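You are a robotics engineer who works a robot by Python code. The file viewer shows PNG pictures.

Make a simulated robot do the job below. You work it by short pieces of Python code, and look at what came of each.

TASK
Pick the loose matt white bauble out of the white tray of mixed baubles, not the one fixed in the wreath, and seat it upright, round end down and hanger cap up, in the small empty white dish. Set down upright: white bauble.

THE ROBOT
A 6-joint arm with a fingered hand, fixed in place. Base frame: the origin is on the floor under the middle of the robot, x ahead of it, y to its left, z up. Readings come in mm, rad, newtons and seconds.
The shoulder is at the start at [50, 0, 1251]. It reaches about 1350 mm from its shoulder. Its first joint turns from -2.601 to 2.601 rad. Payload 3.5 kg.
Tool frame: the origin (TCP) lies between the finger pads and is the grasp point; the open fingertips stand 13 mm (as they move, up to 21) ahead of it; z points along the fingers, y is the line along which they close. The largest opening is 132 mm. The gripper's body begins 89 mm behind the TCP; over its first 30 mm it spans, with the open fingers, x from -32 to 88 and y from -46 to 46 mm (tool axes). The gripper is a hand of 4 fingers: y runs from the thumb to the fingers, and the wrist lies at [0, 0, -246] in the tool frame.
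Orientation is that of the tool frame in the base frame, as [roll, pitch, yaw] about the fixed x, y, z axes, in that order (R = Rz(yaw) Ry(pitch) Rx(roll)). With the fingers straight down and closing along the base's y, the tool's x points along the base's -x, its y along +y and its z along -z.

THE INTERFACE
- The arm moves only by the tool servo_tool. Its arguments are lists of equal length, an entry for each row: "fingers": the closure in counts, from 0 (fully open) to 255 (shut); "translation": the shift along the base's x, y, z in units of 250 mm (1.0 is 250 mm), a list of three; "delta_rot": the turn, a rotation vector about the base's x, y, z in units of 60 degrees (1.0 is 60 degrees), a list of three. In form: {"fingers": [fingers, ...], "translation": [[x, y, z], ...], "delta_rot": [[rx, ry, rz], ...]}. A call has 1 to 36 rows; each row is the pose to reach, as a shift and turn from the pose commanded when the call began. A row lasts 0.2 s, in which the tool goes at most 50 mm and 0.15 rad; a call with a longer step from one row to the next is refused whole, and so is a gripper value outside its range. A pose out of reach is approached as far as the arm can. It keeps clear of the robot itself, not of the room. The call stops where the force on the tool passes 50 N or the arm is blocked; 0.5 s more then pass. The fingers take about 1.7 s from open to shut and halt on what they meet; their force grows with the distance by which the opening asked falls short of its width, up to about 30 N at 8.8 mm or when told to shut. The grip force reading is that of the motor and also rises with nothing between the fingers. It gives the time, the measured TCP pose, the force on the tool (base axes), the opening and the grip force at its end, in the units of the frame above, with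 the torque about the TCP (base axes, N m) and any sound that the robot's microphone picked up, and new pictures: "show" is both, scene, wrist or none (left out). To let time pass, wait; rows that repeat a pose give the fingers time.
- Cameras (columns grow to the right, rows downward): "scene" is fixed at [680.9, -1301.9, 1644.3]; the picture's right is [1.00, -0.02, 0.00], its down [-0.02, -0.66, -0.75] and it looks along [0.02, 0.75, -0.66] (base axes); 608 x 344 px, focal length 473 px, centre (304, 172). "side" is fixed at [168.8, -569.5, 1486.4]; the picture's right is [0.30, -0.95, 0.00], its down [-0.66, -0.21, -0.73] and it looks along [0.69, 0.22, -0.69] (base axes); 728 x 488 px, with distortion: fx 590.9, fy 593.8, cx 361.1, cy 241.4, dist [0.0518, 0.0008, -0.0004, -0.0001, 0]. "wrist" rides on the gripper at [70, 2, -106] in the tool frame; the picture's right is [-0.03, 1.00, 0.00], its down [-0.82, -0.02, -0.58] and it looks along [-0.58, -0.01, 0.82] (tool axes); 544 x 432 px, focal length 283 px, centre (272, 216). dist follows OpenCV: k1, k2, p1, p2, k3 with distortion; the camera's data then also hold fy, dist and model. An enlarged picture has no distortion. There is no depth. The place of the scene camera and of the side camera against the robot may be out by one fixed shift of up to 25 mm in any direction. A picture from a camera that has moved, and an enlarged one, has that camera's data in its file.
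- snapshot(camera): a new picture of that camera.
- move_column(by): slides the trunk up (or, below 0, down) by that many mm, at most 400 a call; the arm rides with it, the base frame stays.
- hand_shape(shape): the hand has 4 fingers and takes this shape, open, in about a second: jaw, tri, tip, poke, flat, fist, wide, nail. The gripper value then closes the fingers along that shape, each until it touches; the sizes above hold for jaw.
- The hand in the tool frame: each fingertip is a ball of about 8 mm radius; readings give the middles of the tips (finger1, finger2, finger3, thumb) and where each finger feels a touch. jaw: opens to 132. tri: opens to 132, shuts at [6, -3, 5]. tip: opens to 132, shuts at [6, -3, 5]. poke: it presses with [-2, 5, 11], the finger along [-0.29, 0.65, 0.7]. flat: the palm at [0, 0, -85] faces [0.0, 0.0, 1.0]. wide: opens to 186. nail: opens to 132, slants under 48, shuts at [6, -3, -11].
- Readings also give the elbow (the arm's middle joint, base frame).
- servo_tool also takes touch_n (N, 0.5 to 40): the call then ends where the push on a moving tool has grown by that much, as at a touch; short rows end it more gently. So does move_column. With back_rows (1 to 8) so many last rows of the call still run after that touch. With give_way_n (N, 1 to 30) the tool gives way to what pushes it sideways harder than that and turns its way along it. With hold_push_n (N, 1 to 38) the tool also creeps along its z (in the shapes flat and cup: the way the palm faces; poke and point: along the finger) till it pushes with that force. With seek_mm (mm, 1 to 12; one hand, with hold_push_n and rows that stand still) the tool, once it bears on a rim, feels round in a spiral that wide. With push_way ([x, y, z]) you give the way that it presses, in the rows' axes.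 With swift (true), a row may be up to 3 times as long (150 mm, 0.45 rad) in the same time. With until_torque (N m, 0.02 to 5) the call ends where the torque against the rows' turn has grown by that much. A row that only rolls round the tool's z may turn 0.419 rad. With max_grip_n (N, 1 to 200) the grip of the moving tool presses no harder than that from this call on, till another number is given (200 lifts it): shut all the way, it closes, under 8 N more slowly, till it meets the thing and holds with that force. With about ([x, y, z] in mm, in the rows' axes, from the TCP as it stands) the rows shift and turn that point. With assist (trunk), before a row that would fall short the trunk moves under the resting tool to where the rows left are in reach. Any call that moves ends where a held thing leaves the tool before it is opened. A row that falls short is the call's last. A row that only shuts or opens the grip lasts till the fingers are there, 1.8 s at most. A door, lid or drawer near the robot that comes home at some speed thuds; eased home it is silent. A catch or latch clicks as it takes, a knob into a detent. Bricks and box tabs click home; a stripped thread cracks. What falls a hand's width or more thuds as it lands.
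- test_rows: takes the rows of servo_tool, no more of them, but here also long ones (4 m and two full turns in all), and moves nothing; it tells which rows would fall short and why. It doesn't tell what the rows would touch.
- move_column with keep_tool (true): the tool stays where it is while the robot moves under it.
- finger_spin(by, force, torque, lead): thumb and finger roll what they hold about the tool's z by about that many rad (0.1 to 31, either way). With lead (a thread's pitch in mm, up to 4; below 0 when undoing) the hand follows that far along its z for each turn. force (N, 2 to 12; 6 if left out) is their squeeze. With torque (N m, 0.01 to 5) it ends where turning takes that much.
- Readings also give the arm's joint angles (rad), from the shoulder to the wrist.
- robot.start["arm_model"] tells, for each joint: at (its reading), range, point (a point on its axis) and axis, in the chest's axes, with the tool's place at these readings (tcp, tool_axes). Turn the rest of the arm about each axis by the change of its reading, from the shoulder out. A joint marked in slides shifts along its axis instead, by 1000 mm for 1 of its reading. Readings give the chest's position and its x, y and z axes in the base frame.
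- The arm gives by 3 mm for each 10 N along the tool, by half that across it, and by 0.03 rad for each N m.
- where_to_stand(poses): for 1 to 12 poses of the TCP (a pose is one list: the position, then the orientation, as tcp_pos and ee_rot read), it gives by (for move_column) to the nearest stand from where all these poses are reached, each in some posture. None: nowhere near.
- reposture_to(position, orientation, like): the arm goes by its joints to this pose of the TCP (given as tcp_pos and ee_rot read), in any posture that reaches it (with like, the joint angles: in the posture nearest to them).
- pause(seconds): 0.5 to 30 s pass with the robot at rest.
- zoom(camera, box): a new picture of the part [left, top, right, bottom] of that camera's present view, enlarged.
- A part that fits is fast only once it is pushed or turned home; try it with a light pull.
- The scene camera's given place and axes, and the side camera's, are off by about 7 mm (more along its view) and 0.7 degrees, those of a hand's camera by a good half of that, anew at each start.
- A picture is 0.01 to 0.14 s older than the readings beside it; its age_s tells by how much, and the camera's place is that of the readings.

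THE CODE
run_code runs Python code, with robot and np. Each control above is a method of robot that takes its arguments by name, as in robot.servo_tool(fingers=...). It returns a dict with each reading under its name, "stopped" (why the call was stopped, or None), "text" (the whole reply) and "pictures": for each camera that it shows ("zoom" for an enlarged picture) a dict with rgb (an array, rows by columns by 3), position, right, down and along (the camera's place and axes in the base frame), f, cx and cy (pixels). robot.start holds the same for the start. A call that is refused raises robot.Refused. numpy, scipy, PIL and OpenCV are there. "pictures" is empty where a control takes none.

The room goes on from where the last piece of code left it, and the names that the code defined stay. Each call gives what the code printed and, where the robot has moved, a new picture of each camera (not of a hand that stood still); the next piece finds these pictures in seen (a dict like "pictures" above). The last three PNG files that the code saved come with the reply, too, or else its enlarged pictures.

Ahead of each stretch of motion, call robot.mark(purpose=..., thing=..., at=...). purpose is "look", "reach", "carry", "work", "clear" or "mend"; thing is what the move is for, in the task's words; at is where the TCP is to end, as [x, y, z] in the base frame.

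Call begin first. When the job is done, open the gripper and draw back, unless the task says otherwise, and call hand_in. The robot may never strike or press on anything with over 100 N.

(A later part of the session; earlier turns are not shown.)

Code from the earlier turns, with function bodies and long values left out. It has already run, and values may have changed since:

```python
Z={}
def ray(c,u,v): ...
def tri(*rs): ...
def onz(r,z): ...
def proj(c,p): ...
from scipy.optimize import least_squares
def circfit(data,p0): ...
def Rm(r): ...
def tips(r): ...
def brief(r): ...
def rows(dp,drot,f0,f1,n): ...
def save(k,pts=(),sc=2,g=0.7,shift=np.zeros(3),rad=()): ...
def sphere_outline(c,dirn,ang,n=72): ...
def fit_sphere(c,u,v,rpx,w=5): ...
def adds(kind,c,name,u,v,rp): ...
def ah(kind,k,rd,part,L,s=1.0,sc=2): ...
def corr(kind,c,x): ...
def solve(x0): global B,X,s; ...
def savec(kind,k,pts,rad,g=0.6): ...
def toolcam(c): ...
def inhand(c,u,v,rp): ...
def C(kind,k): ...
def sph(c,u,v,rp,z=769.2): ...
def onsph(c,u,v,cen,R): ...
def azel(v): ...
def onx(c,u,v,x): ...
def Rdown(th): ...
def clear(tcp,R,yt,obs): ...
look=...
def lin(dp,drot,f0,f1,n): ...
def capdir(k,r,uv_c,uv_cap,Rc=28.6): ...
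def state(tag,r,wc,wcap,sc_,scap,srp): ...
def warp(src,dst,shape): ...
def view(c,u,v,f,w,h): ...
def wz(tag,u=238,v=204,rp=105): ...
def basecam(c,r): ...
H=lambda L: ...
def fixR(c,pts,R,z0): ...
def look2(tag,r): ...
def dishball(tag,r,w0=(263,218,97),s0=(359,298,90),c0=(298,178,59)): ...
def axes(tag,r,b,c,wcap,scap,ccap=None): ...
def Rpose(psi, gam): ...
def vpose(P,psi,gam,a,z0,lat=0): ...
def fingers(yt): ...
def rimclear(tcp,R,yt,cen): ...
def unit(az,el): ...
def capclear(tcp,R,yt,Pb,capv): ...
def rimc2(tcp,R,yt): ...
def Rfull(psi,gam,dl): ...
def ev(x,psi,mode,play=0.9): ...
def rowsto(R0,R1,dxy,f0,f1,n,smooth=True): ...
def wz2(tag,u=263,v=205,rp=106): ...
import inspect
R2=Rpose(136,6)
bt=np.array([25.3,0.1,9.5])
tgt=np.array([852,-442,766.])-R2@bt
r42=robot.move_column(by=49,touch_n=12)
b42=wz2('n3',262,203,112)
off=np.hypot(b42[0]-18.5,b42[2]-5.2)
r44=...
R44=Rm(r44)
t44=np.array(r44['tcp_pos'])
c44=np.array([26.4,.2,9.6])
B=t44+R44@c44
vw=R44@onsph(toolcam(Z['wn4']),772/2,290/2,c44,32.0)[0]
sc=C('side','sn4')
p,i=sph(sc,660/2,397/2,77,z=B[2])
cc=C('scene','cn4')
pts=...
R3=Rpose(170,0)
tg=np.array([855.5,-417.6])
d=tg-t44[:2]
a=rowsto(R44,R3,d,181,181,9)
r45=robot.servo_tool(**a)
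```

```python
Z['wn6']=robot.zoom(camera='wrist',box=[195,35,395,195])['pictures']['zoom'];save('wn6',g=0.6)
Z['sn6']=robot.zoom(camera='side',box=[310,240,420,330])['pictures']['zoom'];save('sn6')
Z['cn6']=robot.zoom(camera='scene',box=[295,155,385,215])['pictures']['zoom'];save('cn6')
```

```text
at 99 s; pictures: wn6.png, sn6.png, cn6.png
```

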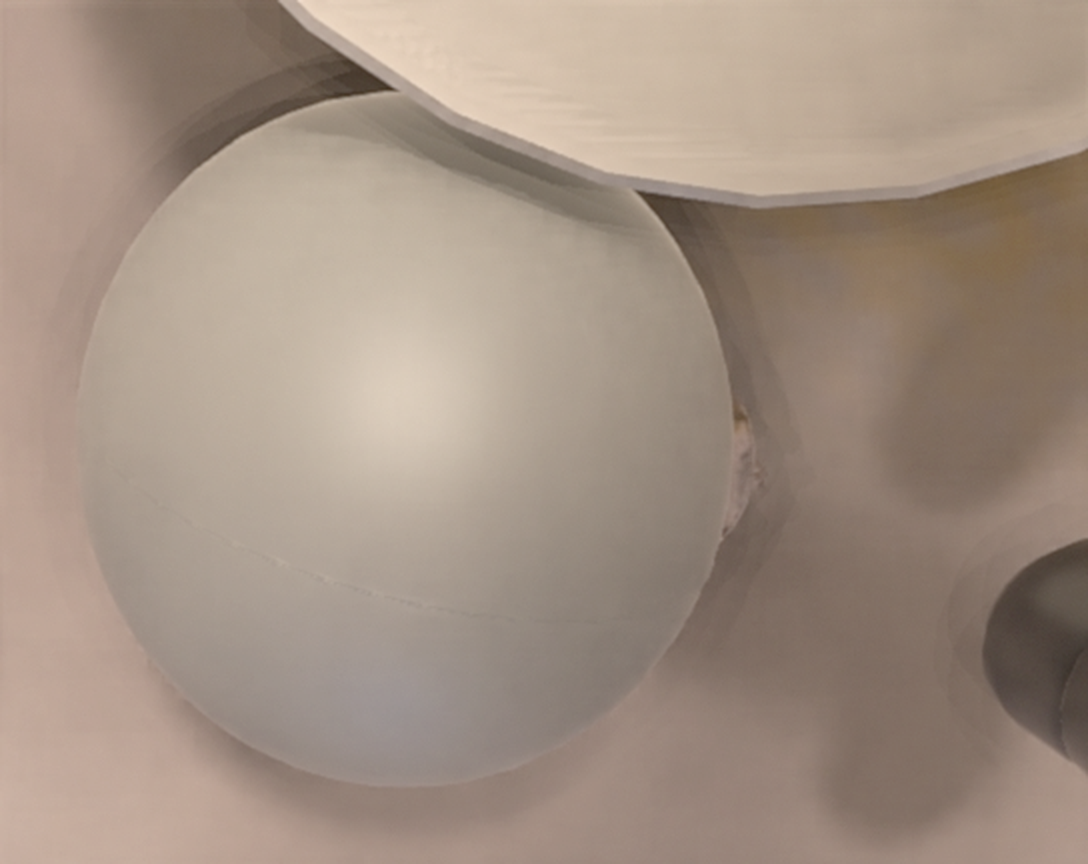

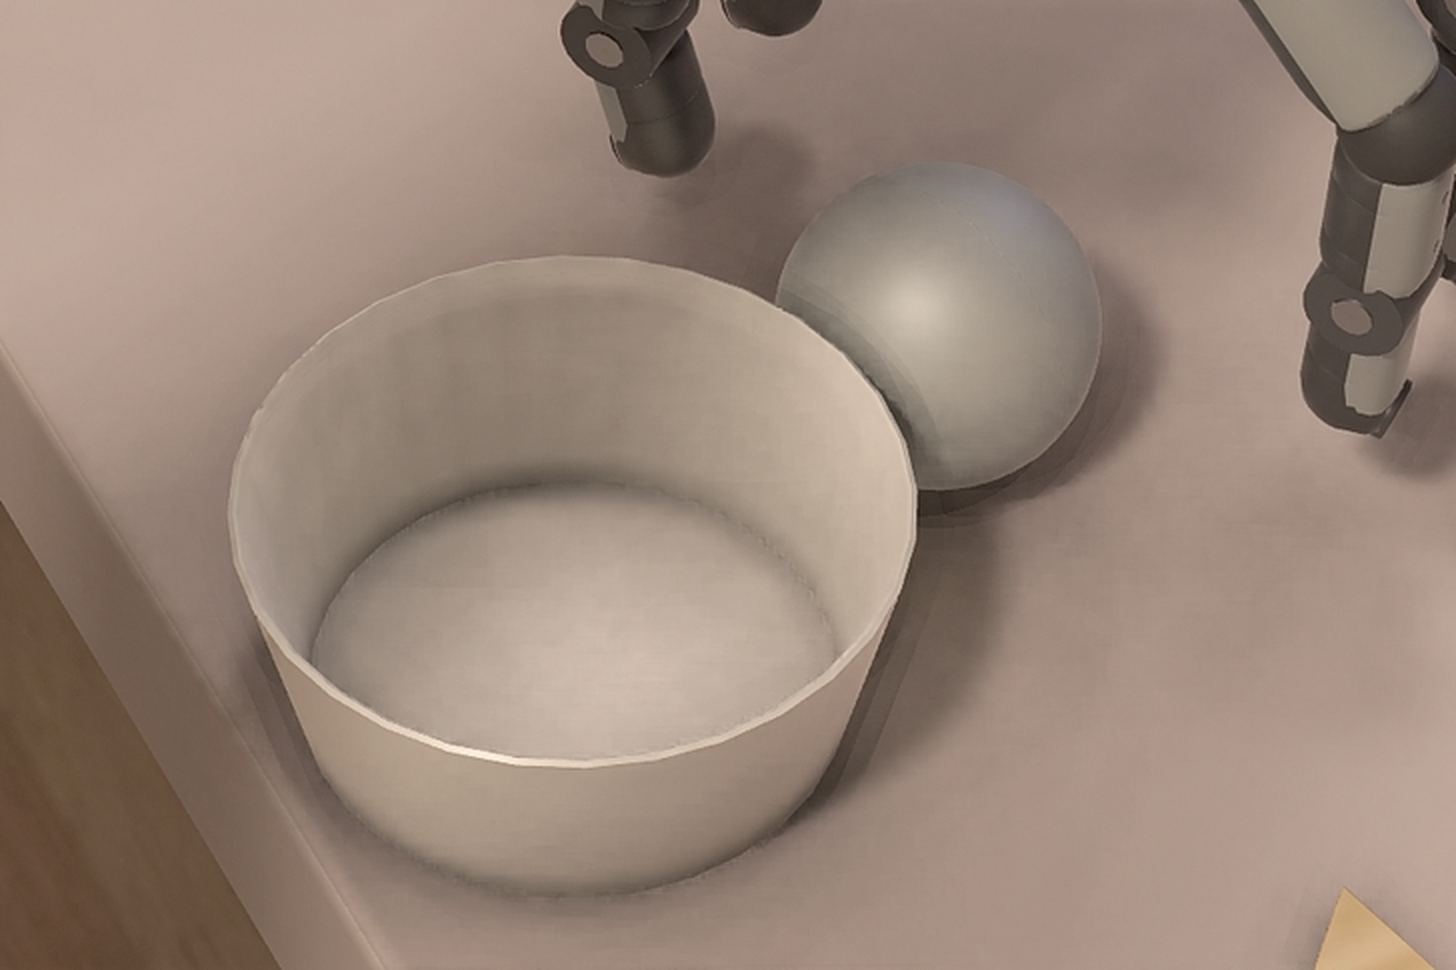

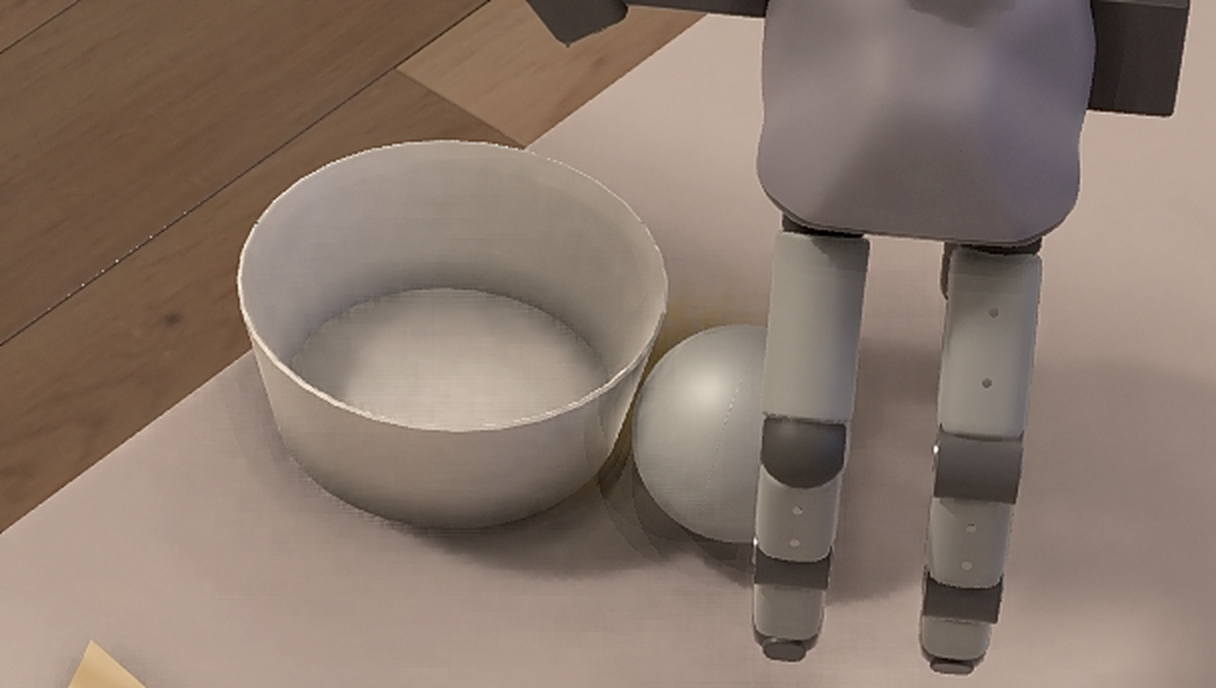

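```python
R45=Rm(r45);t45=np.array(r45['tcp_pos'])
h=inhand(Z['wn6'],203,219,165);print(h);B=t45+R45@h[0];print('ball',B)
sc=C('side','sn6');print(sph(sc,940/2,326/2,81,z=765.7))
tc=toolcam(Z['wn6'])
for uv in [(748,472),(740,410),(725,537),(765,480)]:
    for v in onsph(tc,uv[0]/2,uv[1]/2,h[0],33.0): print(uv,azel(R45@v))
S=np.array([(230,515),(240,580),(290,665),(380,722),(520,765),(650,765),(780,715),(880,625),(917,520),(905,440),(840,345),(720,278),(570,255),(420,282),(300,360),(240,450)])/2
Cc=np.array([(238,280),(252,340),(310,400),(380,425),(460,432),(560,416),(635,362),(667,290),(645,222),(580,170),(450,140),(330,165),(265,220)])/2
print(circfit([(sc,S),(C('scene','cn6'),Cc)],[760,-371,779.6,50]))
W=np.array([(280,0),(447,123),(607,182),(758,207),(918,196),(1085,156)])/2
wb=basecam(Z['wn6'],r45) if 'r' in inspect.signature(basecam).parameters else None
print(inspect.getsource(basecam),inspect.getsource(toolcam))
```

```text
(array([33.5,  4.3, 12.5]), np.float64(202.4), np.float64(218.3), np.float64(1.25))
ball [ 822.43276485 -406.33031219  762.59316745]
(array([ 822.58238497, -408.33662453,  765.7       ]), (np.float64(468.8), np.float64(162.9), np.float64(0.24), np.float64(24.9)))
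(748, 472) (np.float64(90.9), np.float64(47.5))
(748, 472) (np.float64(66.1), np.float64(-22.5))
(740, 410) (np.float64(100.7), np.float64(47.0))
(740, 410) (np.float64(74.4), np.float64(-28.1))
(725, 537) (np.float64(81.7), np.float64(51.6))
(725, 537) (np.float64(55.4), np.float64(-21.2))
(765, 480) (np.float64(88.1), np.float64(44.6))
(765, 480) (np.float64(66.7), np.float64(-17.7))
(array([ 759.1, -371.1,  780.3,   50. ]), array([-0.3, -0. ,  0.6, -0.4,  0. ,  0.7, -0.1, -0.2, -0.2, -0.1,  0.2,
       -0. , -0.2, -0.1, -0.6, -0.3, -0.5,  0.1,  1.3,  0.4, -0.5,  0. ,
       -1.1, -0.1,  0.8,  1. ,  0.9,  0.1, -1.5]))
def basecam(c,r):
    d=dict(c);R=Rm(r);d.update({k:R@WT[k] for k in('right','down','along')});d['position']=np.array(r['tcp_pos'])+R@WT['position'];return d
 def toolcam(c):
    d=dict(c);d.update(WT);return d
at 99 s; pictures: none, as the robot has not moved
```

```python
dc=np.array([760,-370.7,780.]);B=np.array([823.0,-407.3,765.7])
def yt_of(f): return 74-0.2605*f
def path1(psi,xo):
    R=Rpose(psi,0);ex,ey=R[:2,0],R[:2,1]
    goal=B[:2]+xo*ex
    out=[];n=7
    for i in range(1,n+1):
        s=i/n;s=3*s*s-2*s**3
        out.append((t45[:2]+(goal-t45[:2])*s,170+(psi-170)*s,62+(166-62)*s))
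    return out,goal,ex,ey
for psi,xo in ((153,-1.5),(155,-2),(150,-1)):
    out,goal,ex,ey=path1(psi,xo)
    print(psi,'approach',[(round(rimc2(np.r_[p,778.4]-dc,Rpose(a,0),yt_of(f)).min(),1),clear(np.r_[p,778.4],Rpose(a,0),yt_of(f),{'b':(B,24.9)})['b']) for p,a,f in out])
    for lat in (8,11,14):
        print('  lat',lat,[float(round(rimc2(np.r_[goal-ey*d-ex*lat*min(d/29,1),778.4]-dc,Rpose(psi,0),28.7).min(),1)) for d in range(0,60,5)])
```

```text
153 approach [(np.float64(30.1), 22.9), (np.float64(27.3), 19.7), (np.float64(23.0), 14.8), (np.float64(17.5), 8.6), (np.float64(11.9), 4.7), (np.float64(7.6), 3.1), (np.float64(5.8), 2.8)]
  lat 8 [5.0, 4.5, 4.4, 4.5, 4.9, 5.6, 6.4, 6.5, 6.8, 6.9, 7.4, 8.2]
  lat 11 [5.0, 4.9, 5.4, 6.0, 6.9, 8.2, 9.4, 9.3, 9.2, 9.4, 9.9, 10.7]
  lat 14 [5.0, 5.4, 6.4, 7.5, 8.9, 10.7, 12.4, 11.9, 11.8, 11.9, 12.4, 13.3]
155 approach [(np.float64(30.1), 22.8), (np.float64(27.0), 19.5), (np.float64(22.5), 14.9), (np.float64(16.8), 8.8), (np.float64(11.2), 4.8), (np.float64(6.8), 3.0), (np.float64(5.1), 2.6)]
  lat 8 [4.3, 4.0, 4.1, 4.3, 4.8, 5.7, 6.7, 7.0, 7.0, 7.4, 8.0, 9.0]
  lat 11 [4.3, 4.5, 5.1, 5.8, 6.9, 8.3, 9.7, 9.5, 9.5, 9.8, 10.5, 11.5]
  lat 14 [4.3, 5.0, 6.1, 7.3, 8.9, 10.9, 12.4, 12.1, 12.1, 12.4, 13.1, 14.1]
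150 approach [(np.float64(30.3), 23.0), (np.float64(27.8), 19.9), (np.float64(23.9), 14.4), (np.float64(18.6), 8.2), (np.float64(13.2), 4.5), (np.float64(8.9), 3.3), (np.float64(6.2), 3.1)]
  lat 8 [5.2, 5.4, 5.0, 5.0, 5.2, 5.7, 6.2, 6.0, 6.1, 6.5, 6.7, 7.3]
  lat 11 [5.2, 5.9, 6.0, 6.5, 7.2, 8.2, 9.2, 9.0, 8.9, 8.9, 9.1, 9.7]
  lat 14 [5.2, 6.4, 7.0, 8.1, 9.2, 10.8, 12.2, 11.9, 11.5, 11.4, 11.7, 12.3]
at 99 s; pictures: none, as the robot has not moved
```

```python
out,goal,ex,ey=path1(155,-1.0)
robot.mark(purpose='mend',thing='loose matt white bauble',at=[float(goal[0]),float(goal[1]),778.4])
r46=robot.move_column(by=3.2);print(r46['tcp_pos'])
# commanded xy of the last call was (855.5,-417.6)+small offset; use the measured pose
t46=np.array(r46['tcp_pos'])
r47=robot.servo_tool(**rowsto(Rm(r46),Rpose(155,0),goal-t46[:2],62,164,7),touch_n=4);print(r47['text'])
look('n7',r47,sbox=[335,225,445,320],cbox=[305,160,395,225],wbox=[140,90,420,310]);print(inhand(Z['wn7'],238,187,100))
```

```text
[855.8, -417.0, 779.5]
time_s: 101.3
tcp_pos: [822.5, -407.5, 778.4]
ee_rot: [-3.141, 0.005, 2.706]
force: [1.2, -0.4, 0.2]
ft_torque: [0.02, -0.01, 0.01]
grip_width: 45.2
finger_force: 0.0
shape: jaw
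fingertips: [[17.5, 30.2, 3.7], [-18.7, 29.7, 5.5], [-18.2, -30.0, 4.6], [18.2, -28.8, 4.0]]
joint angles: [0.483, 0.0, 0.197, 0.197, -0.002, -1.567, -1.62]
elbow: [732.6, -358.5, 1026.5]
joints allow a turn about the tool's z of: [4.538, -1.396]
trunk travel left (down, up): [-690.0, 280.0]
chest position: [0.2, -1.1, 1025.6]
chest axes: [[1.0, 0.0, 0.0], [0.0, 1.0, 0.0], [0.0, 0.0, 1.0]]
(array([-1.5,  0.3, 14. ]), np.float64(239.8), np.float64(191.2), np.float64(0.25))
at 101 s; pictures: scene, wrist, side, wn7.png, sn7.png, cn7.png
```

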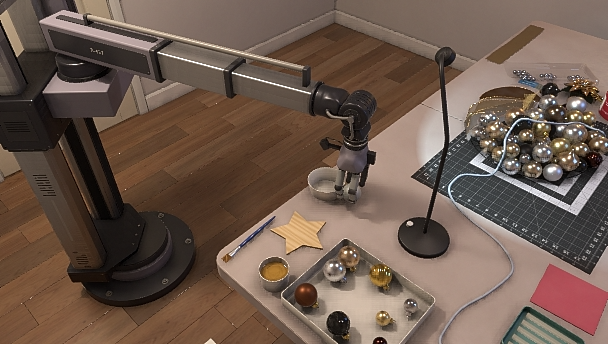

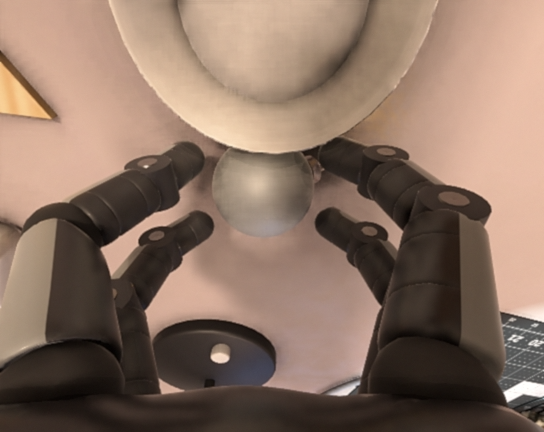

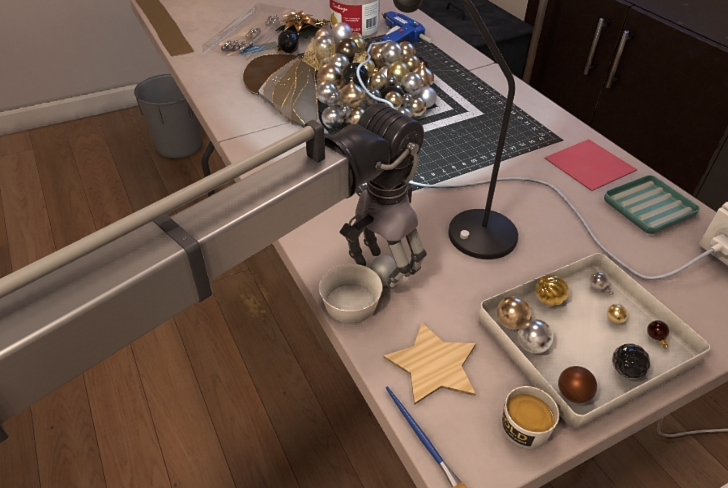

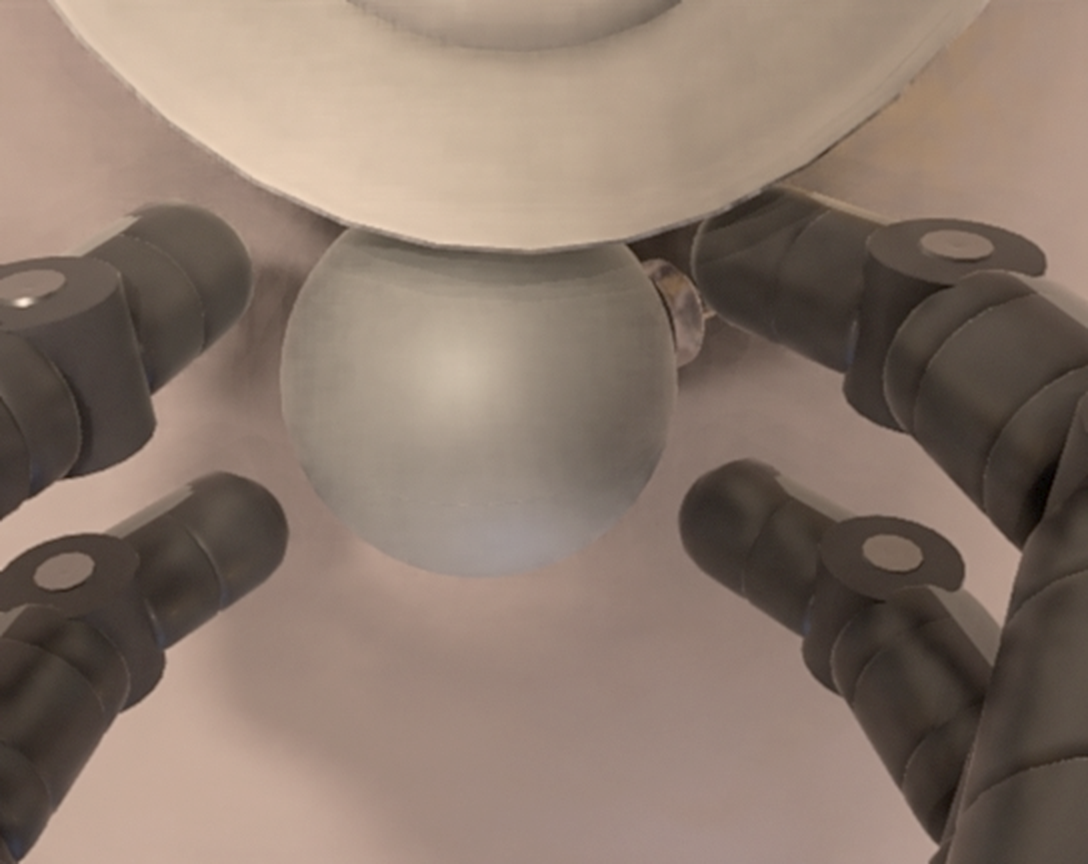

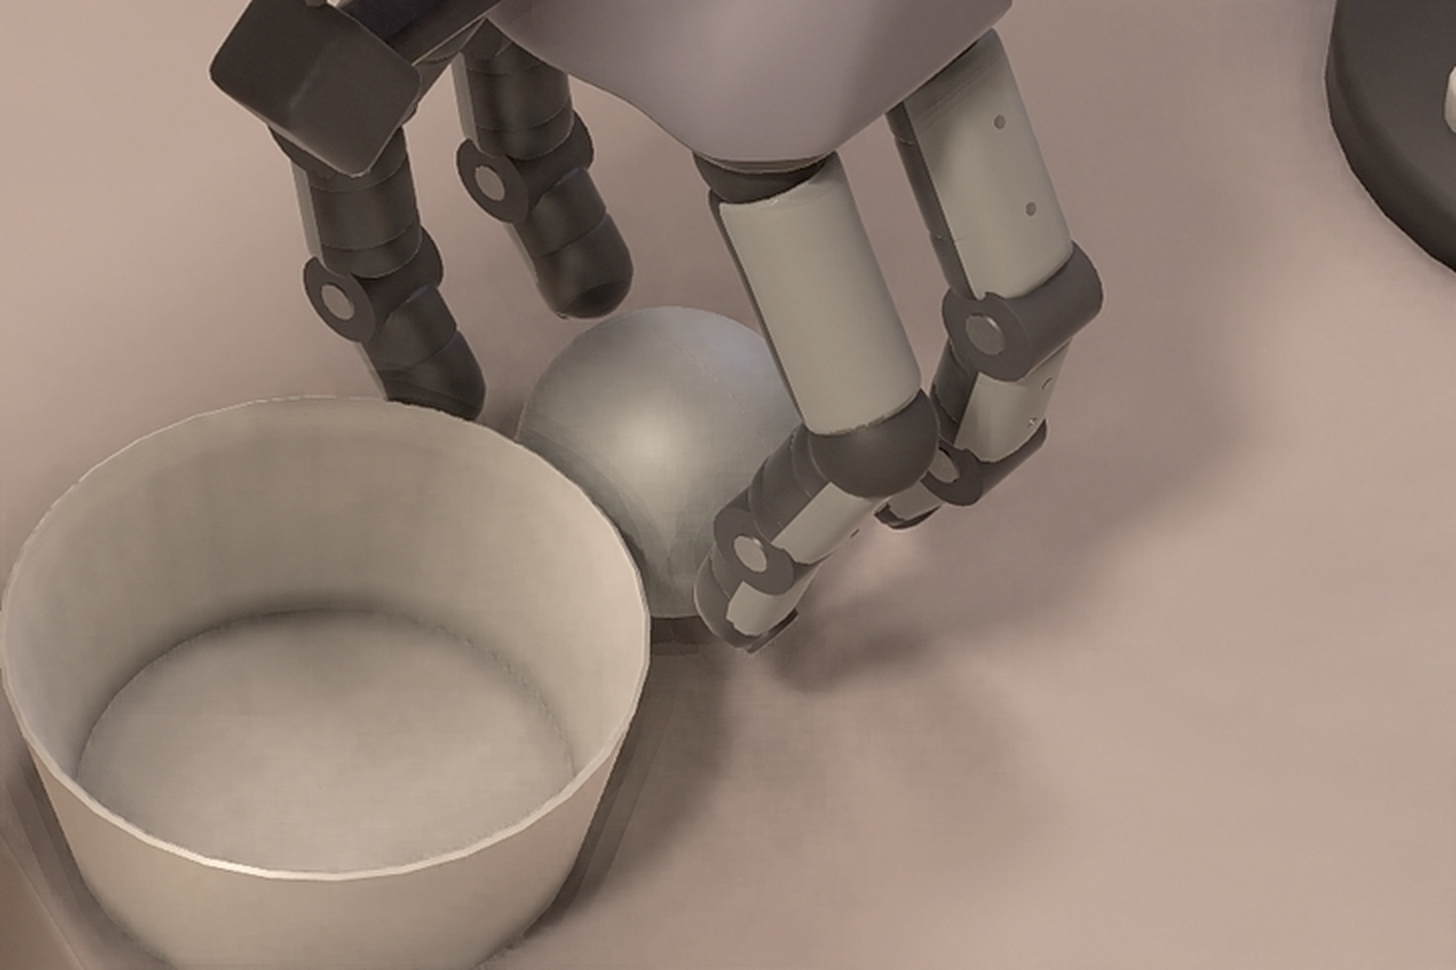

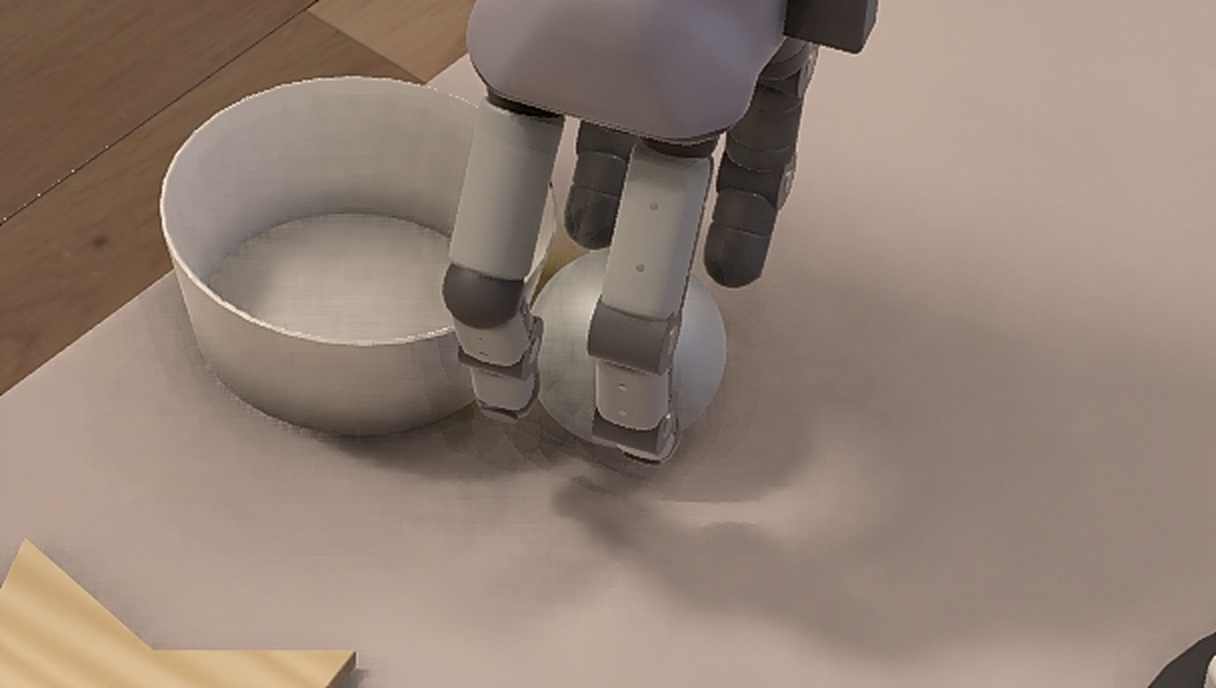

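```python
R47=Rm(r47);tc=toolcam(Z['wn7']);c47=np.array([-1.5,.3,14.])
for az in (55,60,65,70,75):
    for el in (-34,):
        a,e=np.radians([az,el]);v=np.array([np.cos(a)*np.cos(e),np.sin(a)*np.cos(e),np.sin(e)]);up=np.array([-np.cos(a)*np.sin(e),-np.sin(a)*np.sin(e),np.cos(e)]);sd=np.cross(v,up)
        print(az,el,[ (2*proj(tc,c47+R47.T@q)).round(0) for q in (32*v,35*v,30.5*v+8.25*sd,30.5*v-8.25*sd,30.5*v+8.25*up)])
```

```text
55 -34 [array([666., 344.]), array([682., 340.]), array([646., 395.]), array([672., 293.]), array([697., 373.])]
60 -34 [array([669., 329.]), array([685., 325.]), array([653., 382.]), array([670., 277.]), array([701., 356.])]
65 -34 [array([671., 314.]), array([687., 309.]), array([660., 369.]), array([666., 262.]), array([703., 339.])]
70 -34 [array([671., 299.]), array([688., 292.]), array([665., 355.]), array([661., 247.]), array([704., 322.])]
75 -34 [array([670., 284.]), array([686., 276.]), array([669., 341.]), array([654., 233.]), array([702., 304.])]
at 101 s; pictures: none, as the robot has not moved
```

```python
def pathrows(P,f):
    return dict(fingers=[int(f)]*len(P) if np.isscalar(f) else [int(x) for x in f],translation=[[p[0]/250,p[1]/250,0.] for p in P],delta_rot=[[0,0,0]]*len(P))
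s=np.arange(1,12)/11;s=3*s*s-2*s**3
P=[-ey*44*x-ex*6.5*min(44*x/30,1) for x in s]
robot.mark(purpose='mend',thing='loose matt white bauble',at=[float(822.5+P[-1][0]),float(-407.5+P[-1][1]),778.4])
r48=robot.servo_tool(**pathrows(P,164),touch_n=4);print(r48['text'])
look('n8',r48,sbox=[360,235,470,330],cbox=[305,170,395,235],wbox=[140,90,420,310]);print(inhand(Z['wn8'],250,187,100))
```

```text
time_s: 104.0
tcp_pos: [809.5, -450.6, 778.5]
ee_rot: [-3.141, 0.005, 2.706]
force: [1.2, 0.3, -0.6]
ft_torque: [0.01, -0.01, -0.01]
grip_width: 47.5
finger_force: 0.1
shape: jaw
fingertips: [[18.0, 31.0, 5.1], [-18.5, 31.0, 4.6], [-18.4, -30.5, 4.6], [18.5, -31.6, 4.6]]
joint angles: [0.534, 0.0, 0.201, 0.201, -0.002, -1.567, -1.67]
elbow: [721.3, -396.7, 1025.1]
joints allow a turn about the tool's z of: [4.538, -1.222]
trunk travel left (down, up): [-690.0, 280.0]
chest position: [0.2, -1.1, 1025.6]
chest axes: [[1.0, 0.0, 0.0], [0.0, 1.0, 0.0], [0.0, 0.0, 1.0]]
(array([2.2, 4. , 9.9]), np.float64(254.1), np.float64(186.0), np.float64(1.4))
at 104 s; pictures: scene, wrist, side, wn8.png, sn8.png, cn8.png
```

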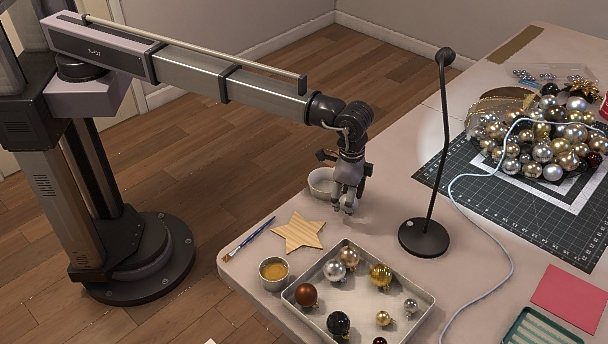

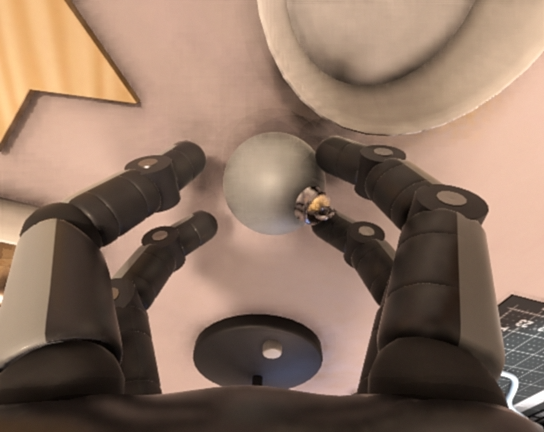

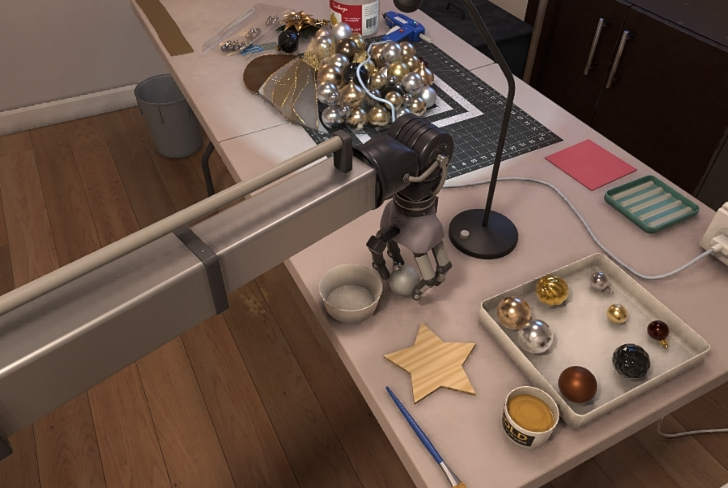

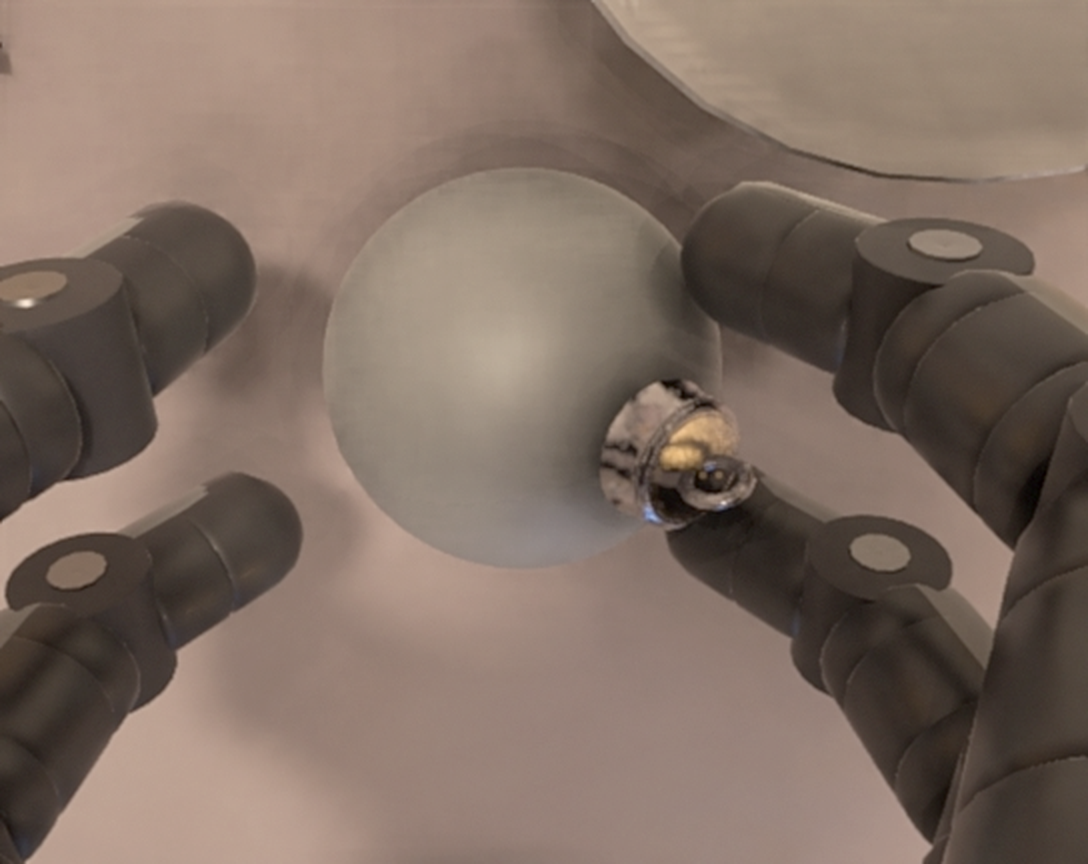

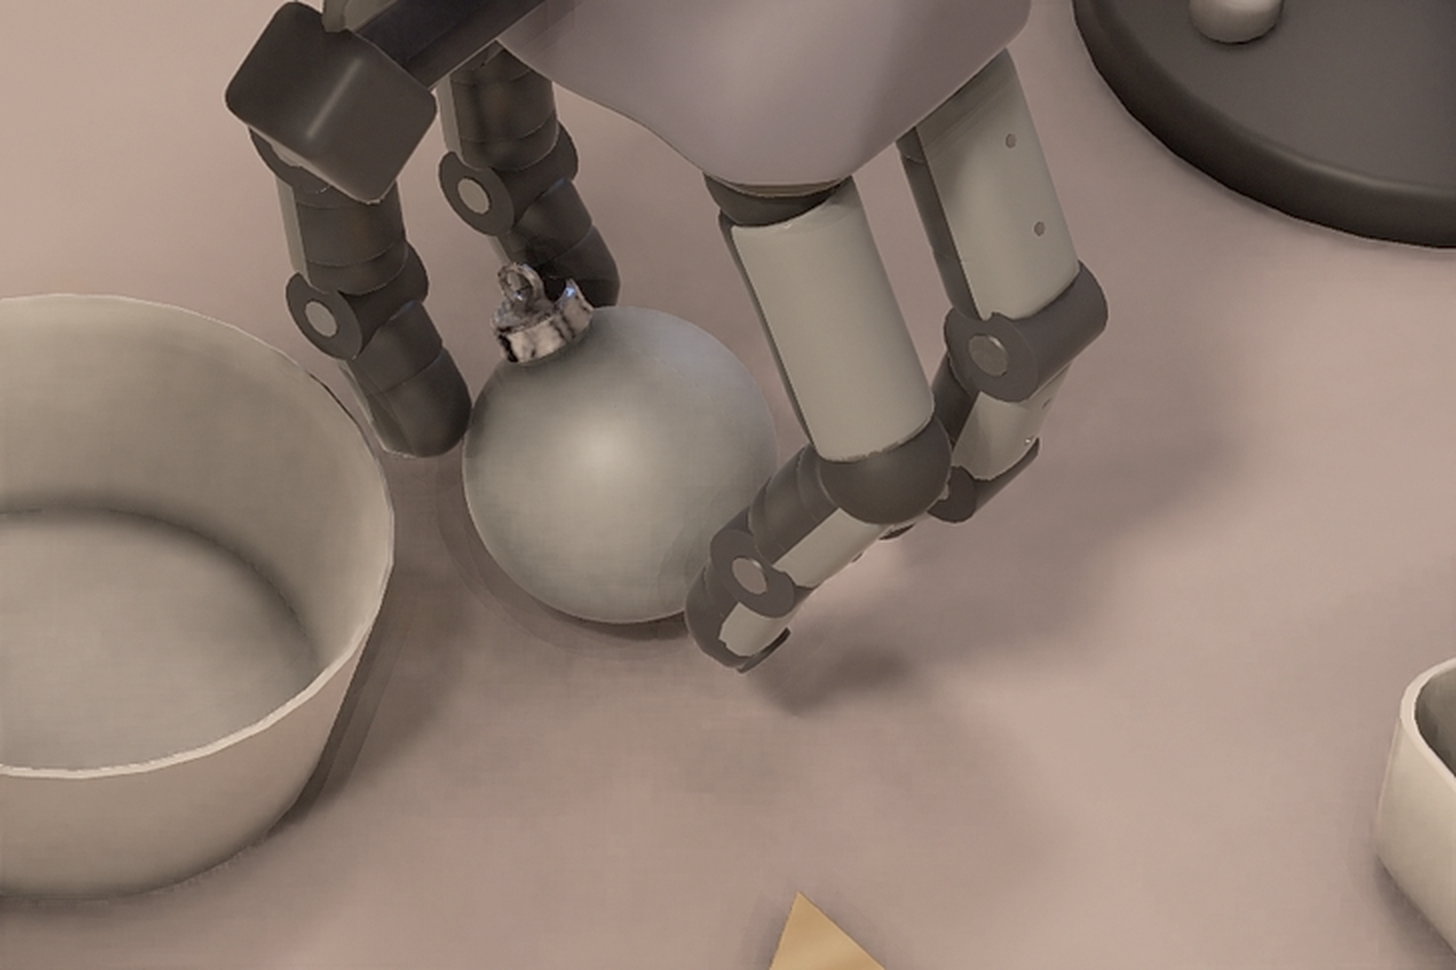

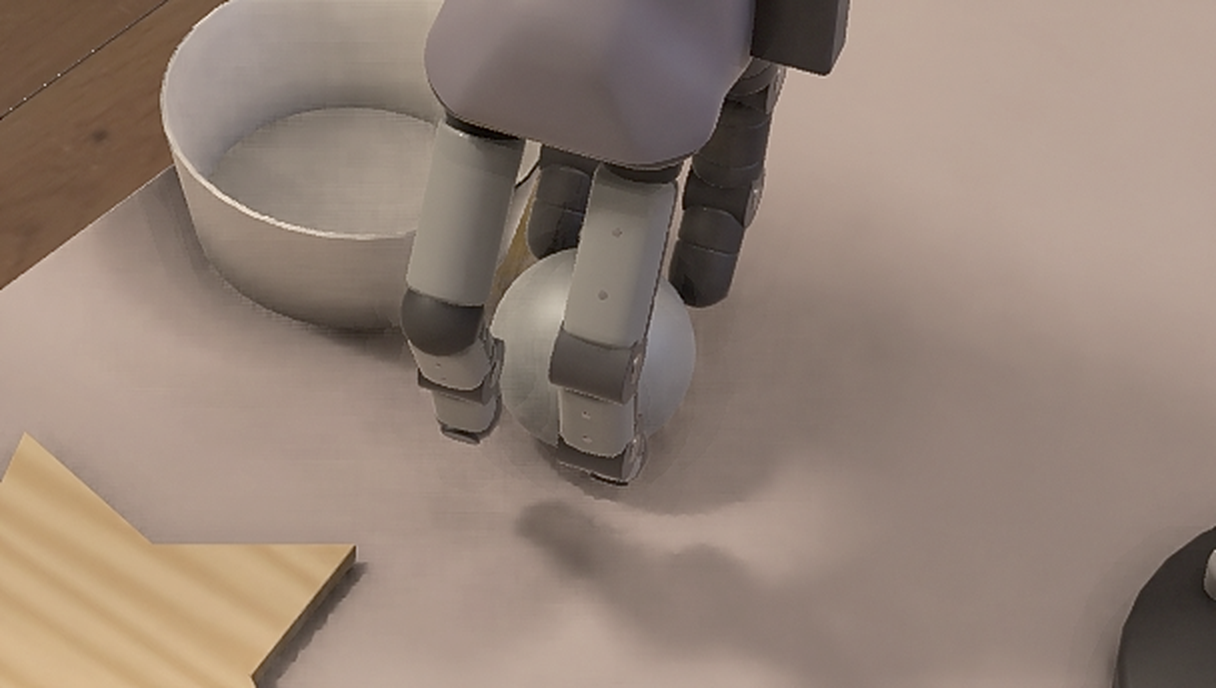

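```python
h=inhand(Z['wn8'],261,184,100);print(h)
R48=Rm(r48);t48=np.array(r48['tcp_pos']);print(t48+R48@h[0])
vw=onsph(toolcam(Z['wn8']),693/2,466/2,h[0],32.0)[0];print('tool',vw,azel(R48@vw))
sc=C('side','sn8');p,i=sph(sc,621/2,464/2,79,z=765.5);print(p,i)
for v in onsph(sc,531/2,305/2,p,32.0): print(v,azel(v))
# joint estimate: the cap direction nearest to both rays
def capdir(cw,uvw,cw_c,Rw,cs,uvs,cs_c):
    def res(x):
        v=np.array([x[0],x[1],np.sqrt(max(1-x[0]**2-x[1]**2,0))])
        a=(2*proj(cw,cw_c+32*Rw.T@v)-uvw)/9.5;b=(2*proj(cs,cs_c+32*v)-uvs)/6.3
        return np.r_[a,b]
    s=least_squares(res,[0,0]);v=np.r_[s.x,np.sqrt(1-s.x@s.x)];return v,s.fun.round(2)
v,f=capdir(toolcam(Z['wn8']),(693,466),h[0],R48,sc,(531,305),p);print(v,azel(v),f)
```

```text
(array([-0.1,  5.7, 14. ]), np.float64(261.0), np.float64(186.0), np.float64(0.23))
[ 812.05574033 -445.51152611  764.49729937]
tool [ 0.088  0.557 -0.826] (np.float64(74.4), np.float64(55.6))
[ 810.877575  -445.6041784  765.5      ] (np.float64(310.3), np.float64(232.2), np.float64(0.25), np.float64(24.9))
[0.122 0.531 0.838] (np.float64(77.1), np.float64(57.0))
[0.719 0.661 0.216] (np.float64(42.6), np.float64(12.5))
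[0.14226148 0.54092768 0.82895049] (np.float64(75.3), np.float64(56.0)) [-0.19 -0.12 -0.14 -0.31]
at 104 s; pictures: none, as the robot has not moved
```

```python
s=np.arange(1,7)/6;s=3*s*s-2*s**3
d=-2.75*ex-8.9*ey
P=[d*x for x in s]
r49=robot.servo_tool(**pathrows(P,[164,164,166,169,172,175]),touch_n=4);print(r49['text'])
look('n9',r49,sbox=[365,240,475,335],cbox=[305,175,395,240],wbox=[140,90,420,310]);print(inhand(Z['wn9'],246,187,100))
```

```text
time_s: 105.6
tcp_pos: [808.2, -459.4, 779.0]
ee_rot: [-3.141, 0.005, 2.706]
force: [-0.2, -0.5, 0.1]
ft_torque: [-0.02, 0.0, 0.0]
grip_width: 41.9
finger_force: 0.1
shape: jaw
fingertips: [[18.4, 28.6, 5.3], [-18.3, 29.4, 5.0], [-17.4, -28.3, 5.1], [18.3, -28.8, 4.5]]
joint angles: [0.543, 0.0, 0.202, 0.202, -0.002, -1.567, -1.679]
elbow: [723.1, -401.9, 1023.6]
joints allow a turn about the tool's z of: [4.538, -1.222]
trunk travel left (down, up): [-690.0, 280.0]
chest position: [0.2, -1.1, 1025.6]
chest axes: [[1.0, 0.0, 0.0], [0.0, 1.0, 0.0], [0.0, 0.0, 1.0]]
(array([2.1, 1.3, 9.8]), np.float64(243.0), np.float64(186.8), np.float64(1.45))
at 106 s; pictures: scene, wrist, side, wn9.png, sn9.png, cn9.png
```

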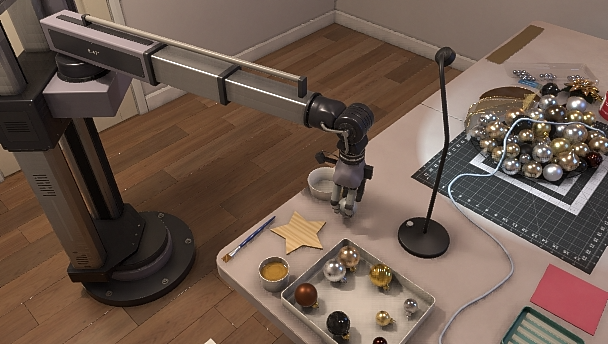

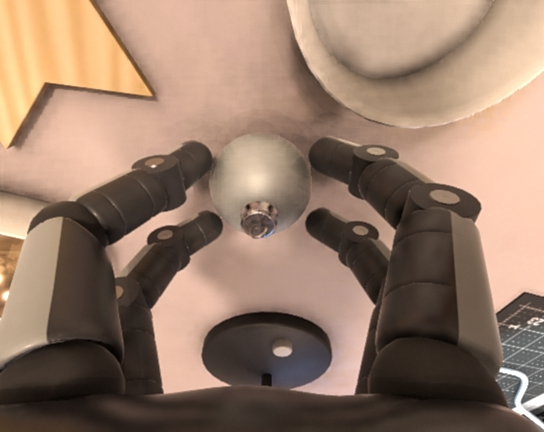

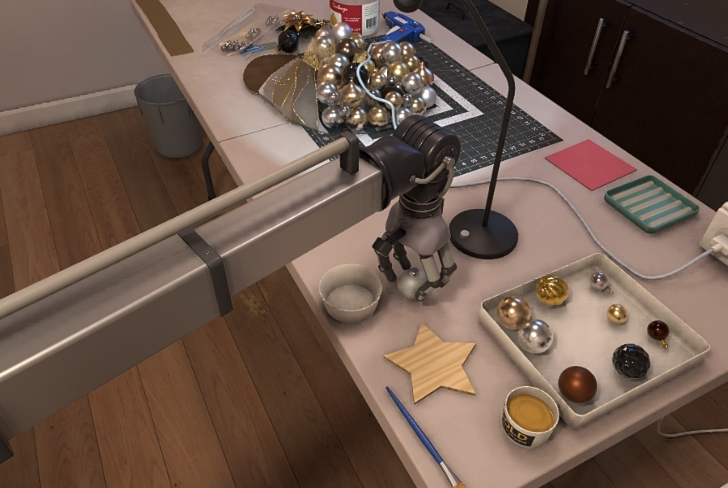

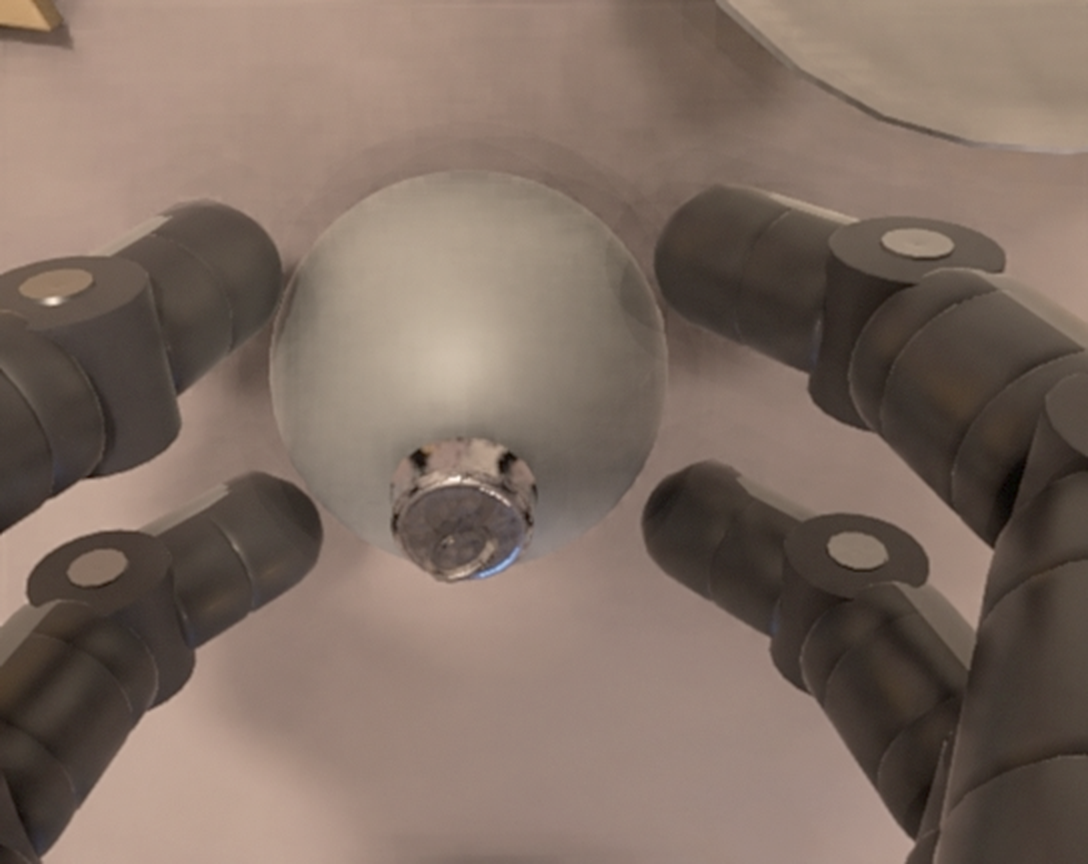

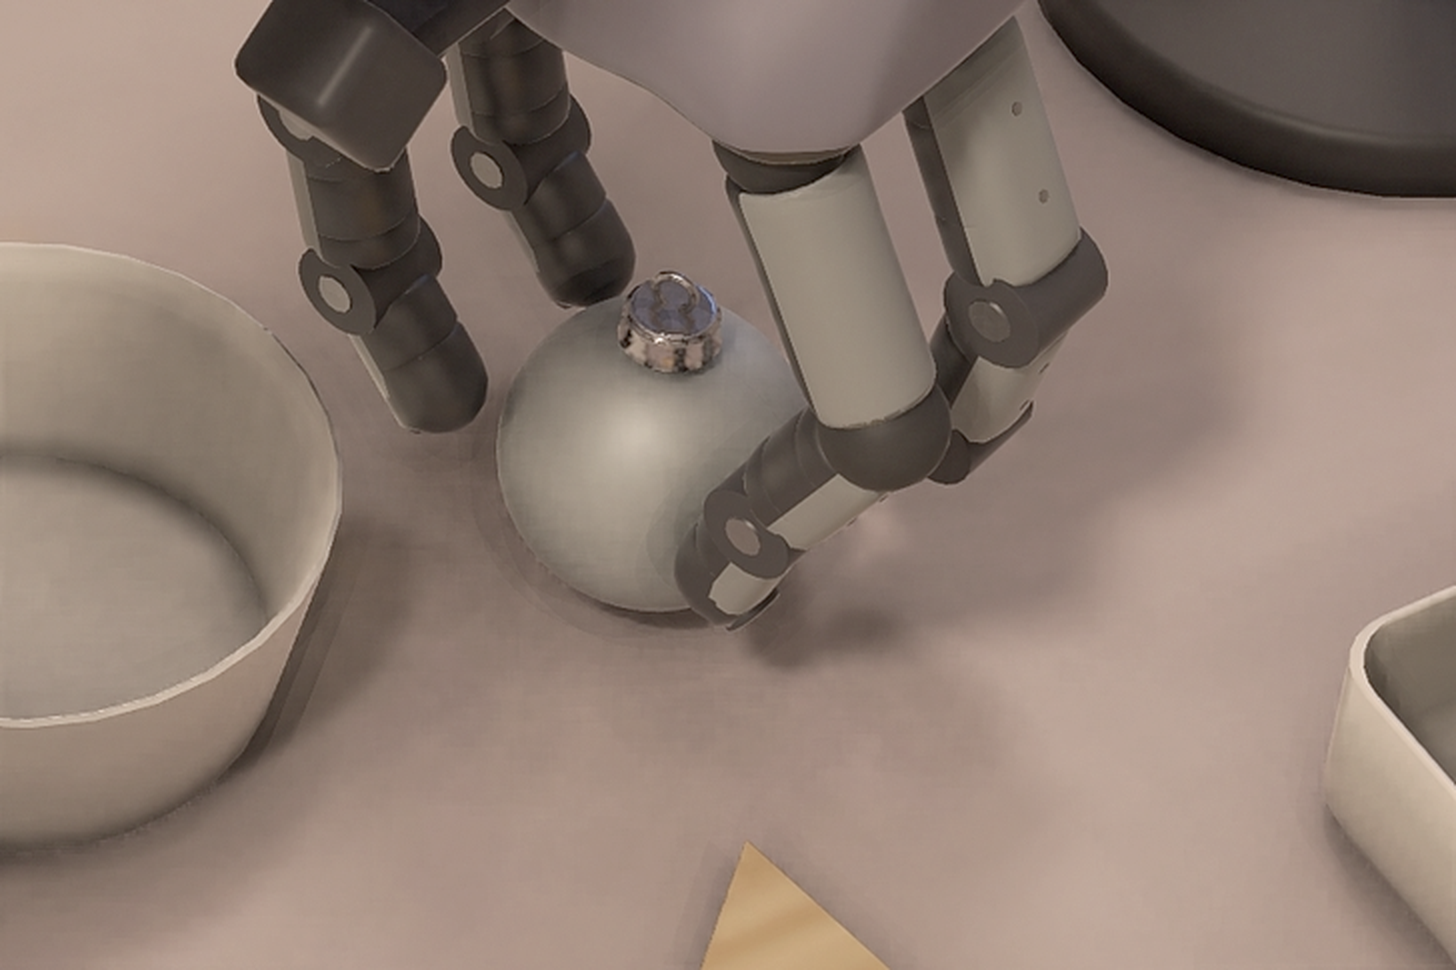

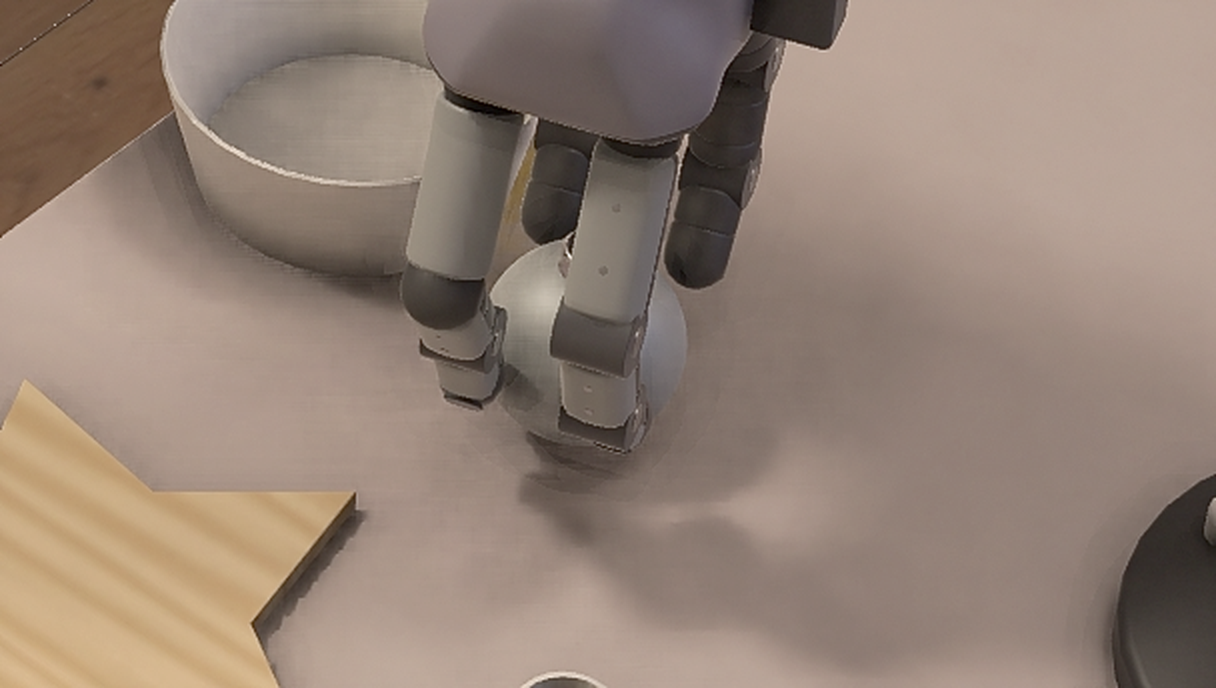

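```python
h=inhand(Z['wn9'],234,186,99);print(h)
R49=Rm(r49);t49=np.array(r49['tcp_pos']);print(t49+R49@h[0])
sc=C('side','sn9');p,i=sph(sc,655/2,454/2,79,z=765.5);print(p,i)
v,f=capdir(toolcam(Z['wn9']),(462,527),h[0],R49,sc,(670,307),p);print(v,azel(v),f)
Z['wn9b']=robot.zoom(camera='wrist',box=[195,125,335,250])['pictures']['zoom'];save('wn9b')
```

```text
(array([-0.3, -0.9, 14.1]), np.float64(235.1), np.float64(186.9), np.float64(0.25))
[ 808.15261775 -460.37986289  764.9022121 ]
[ 807.07999707 -460.74172061  765.5       ] (np.float64(328.4), np.float64(225.9), np.float64(0.55), np.float64(25.0))
[0.00855408 0.00439262 0.99995377] (np.float64(27.2), np.float64(89.4)) [0.22 0.13 0.08 0.31]
at 106 s; pictures: wn9b.png
```

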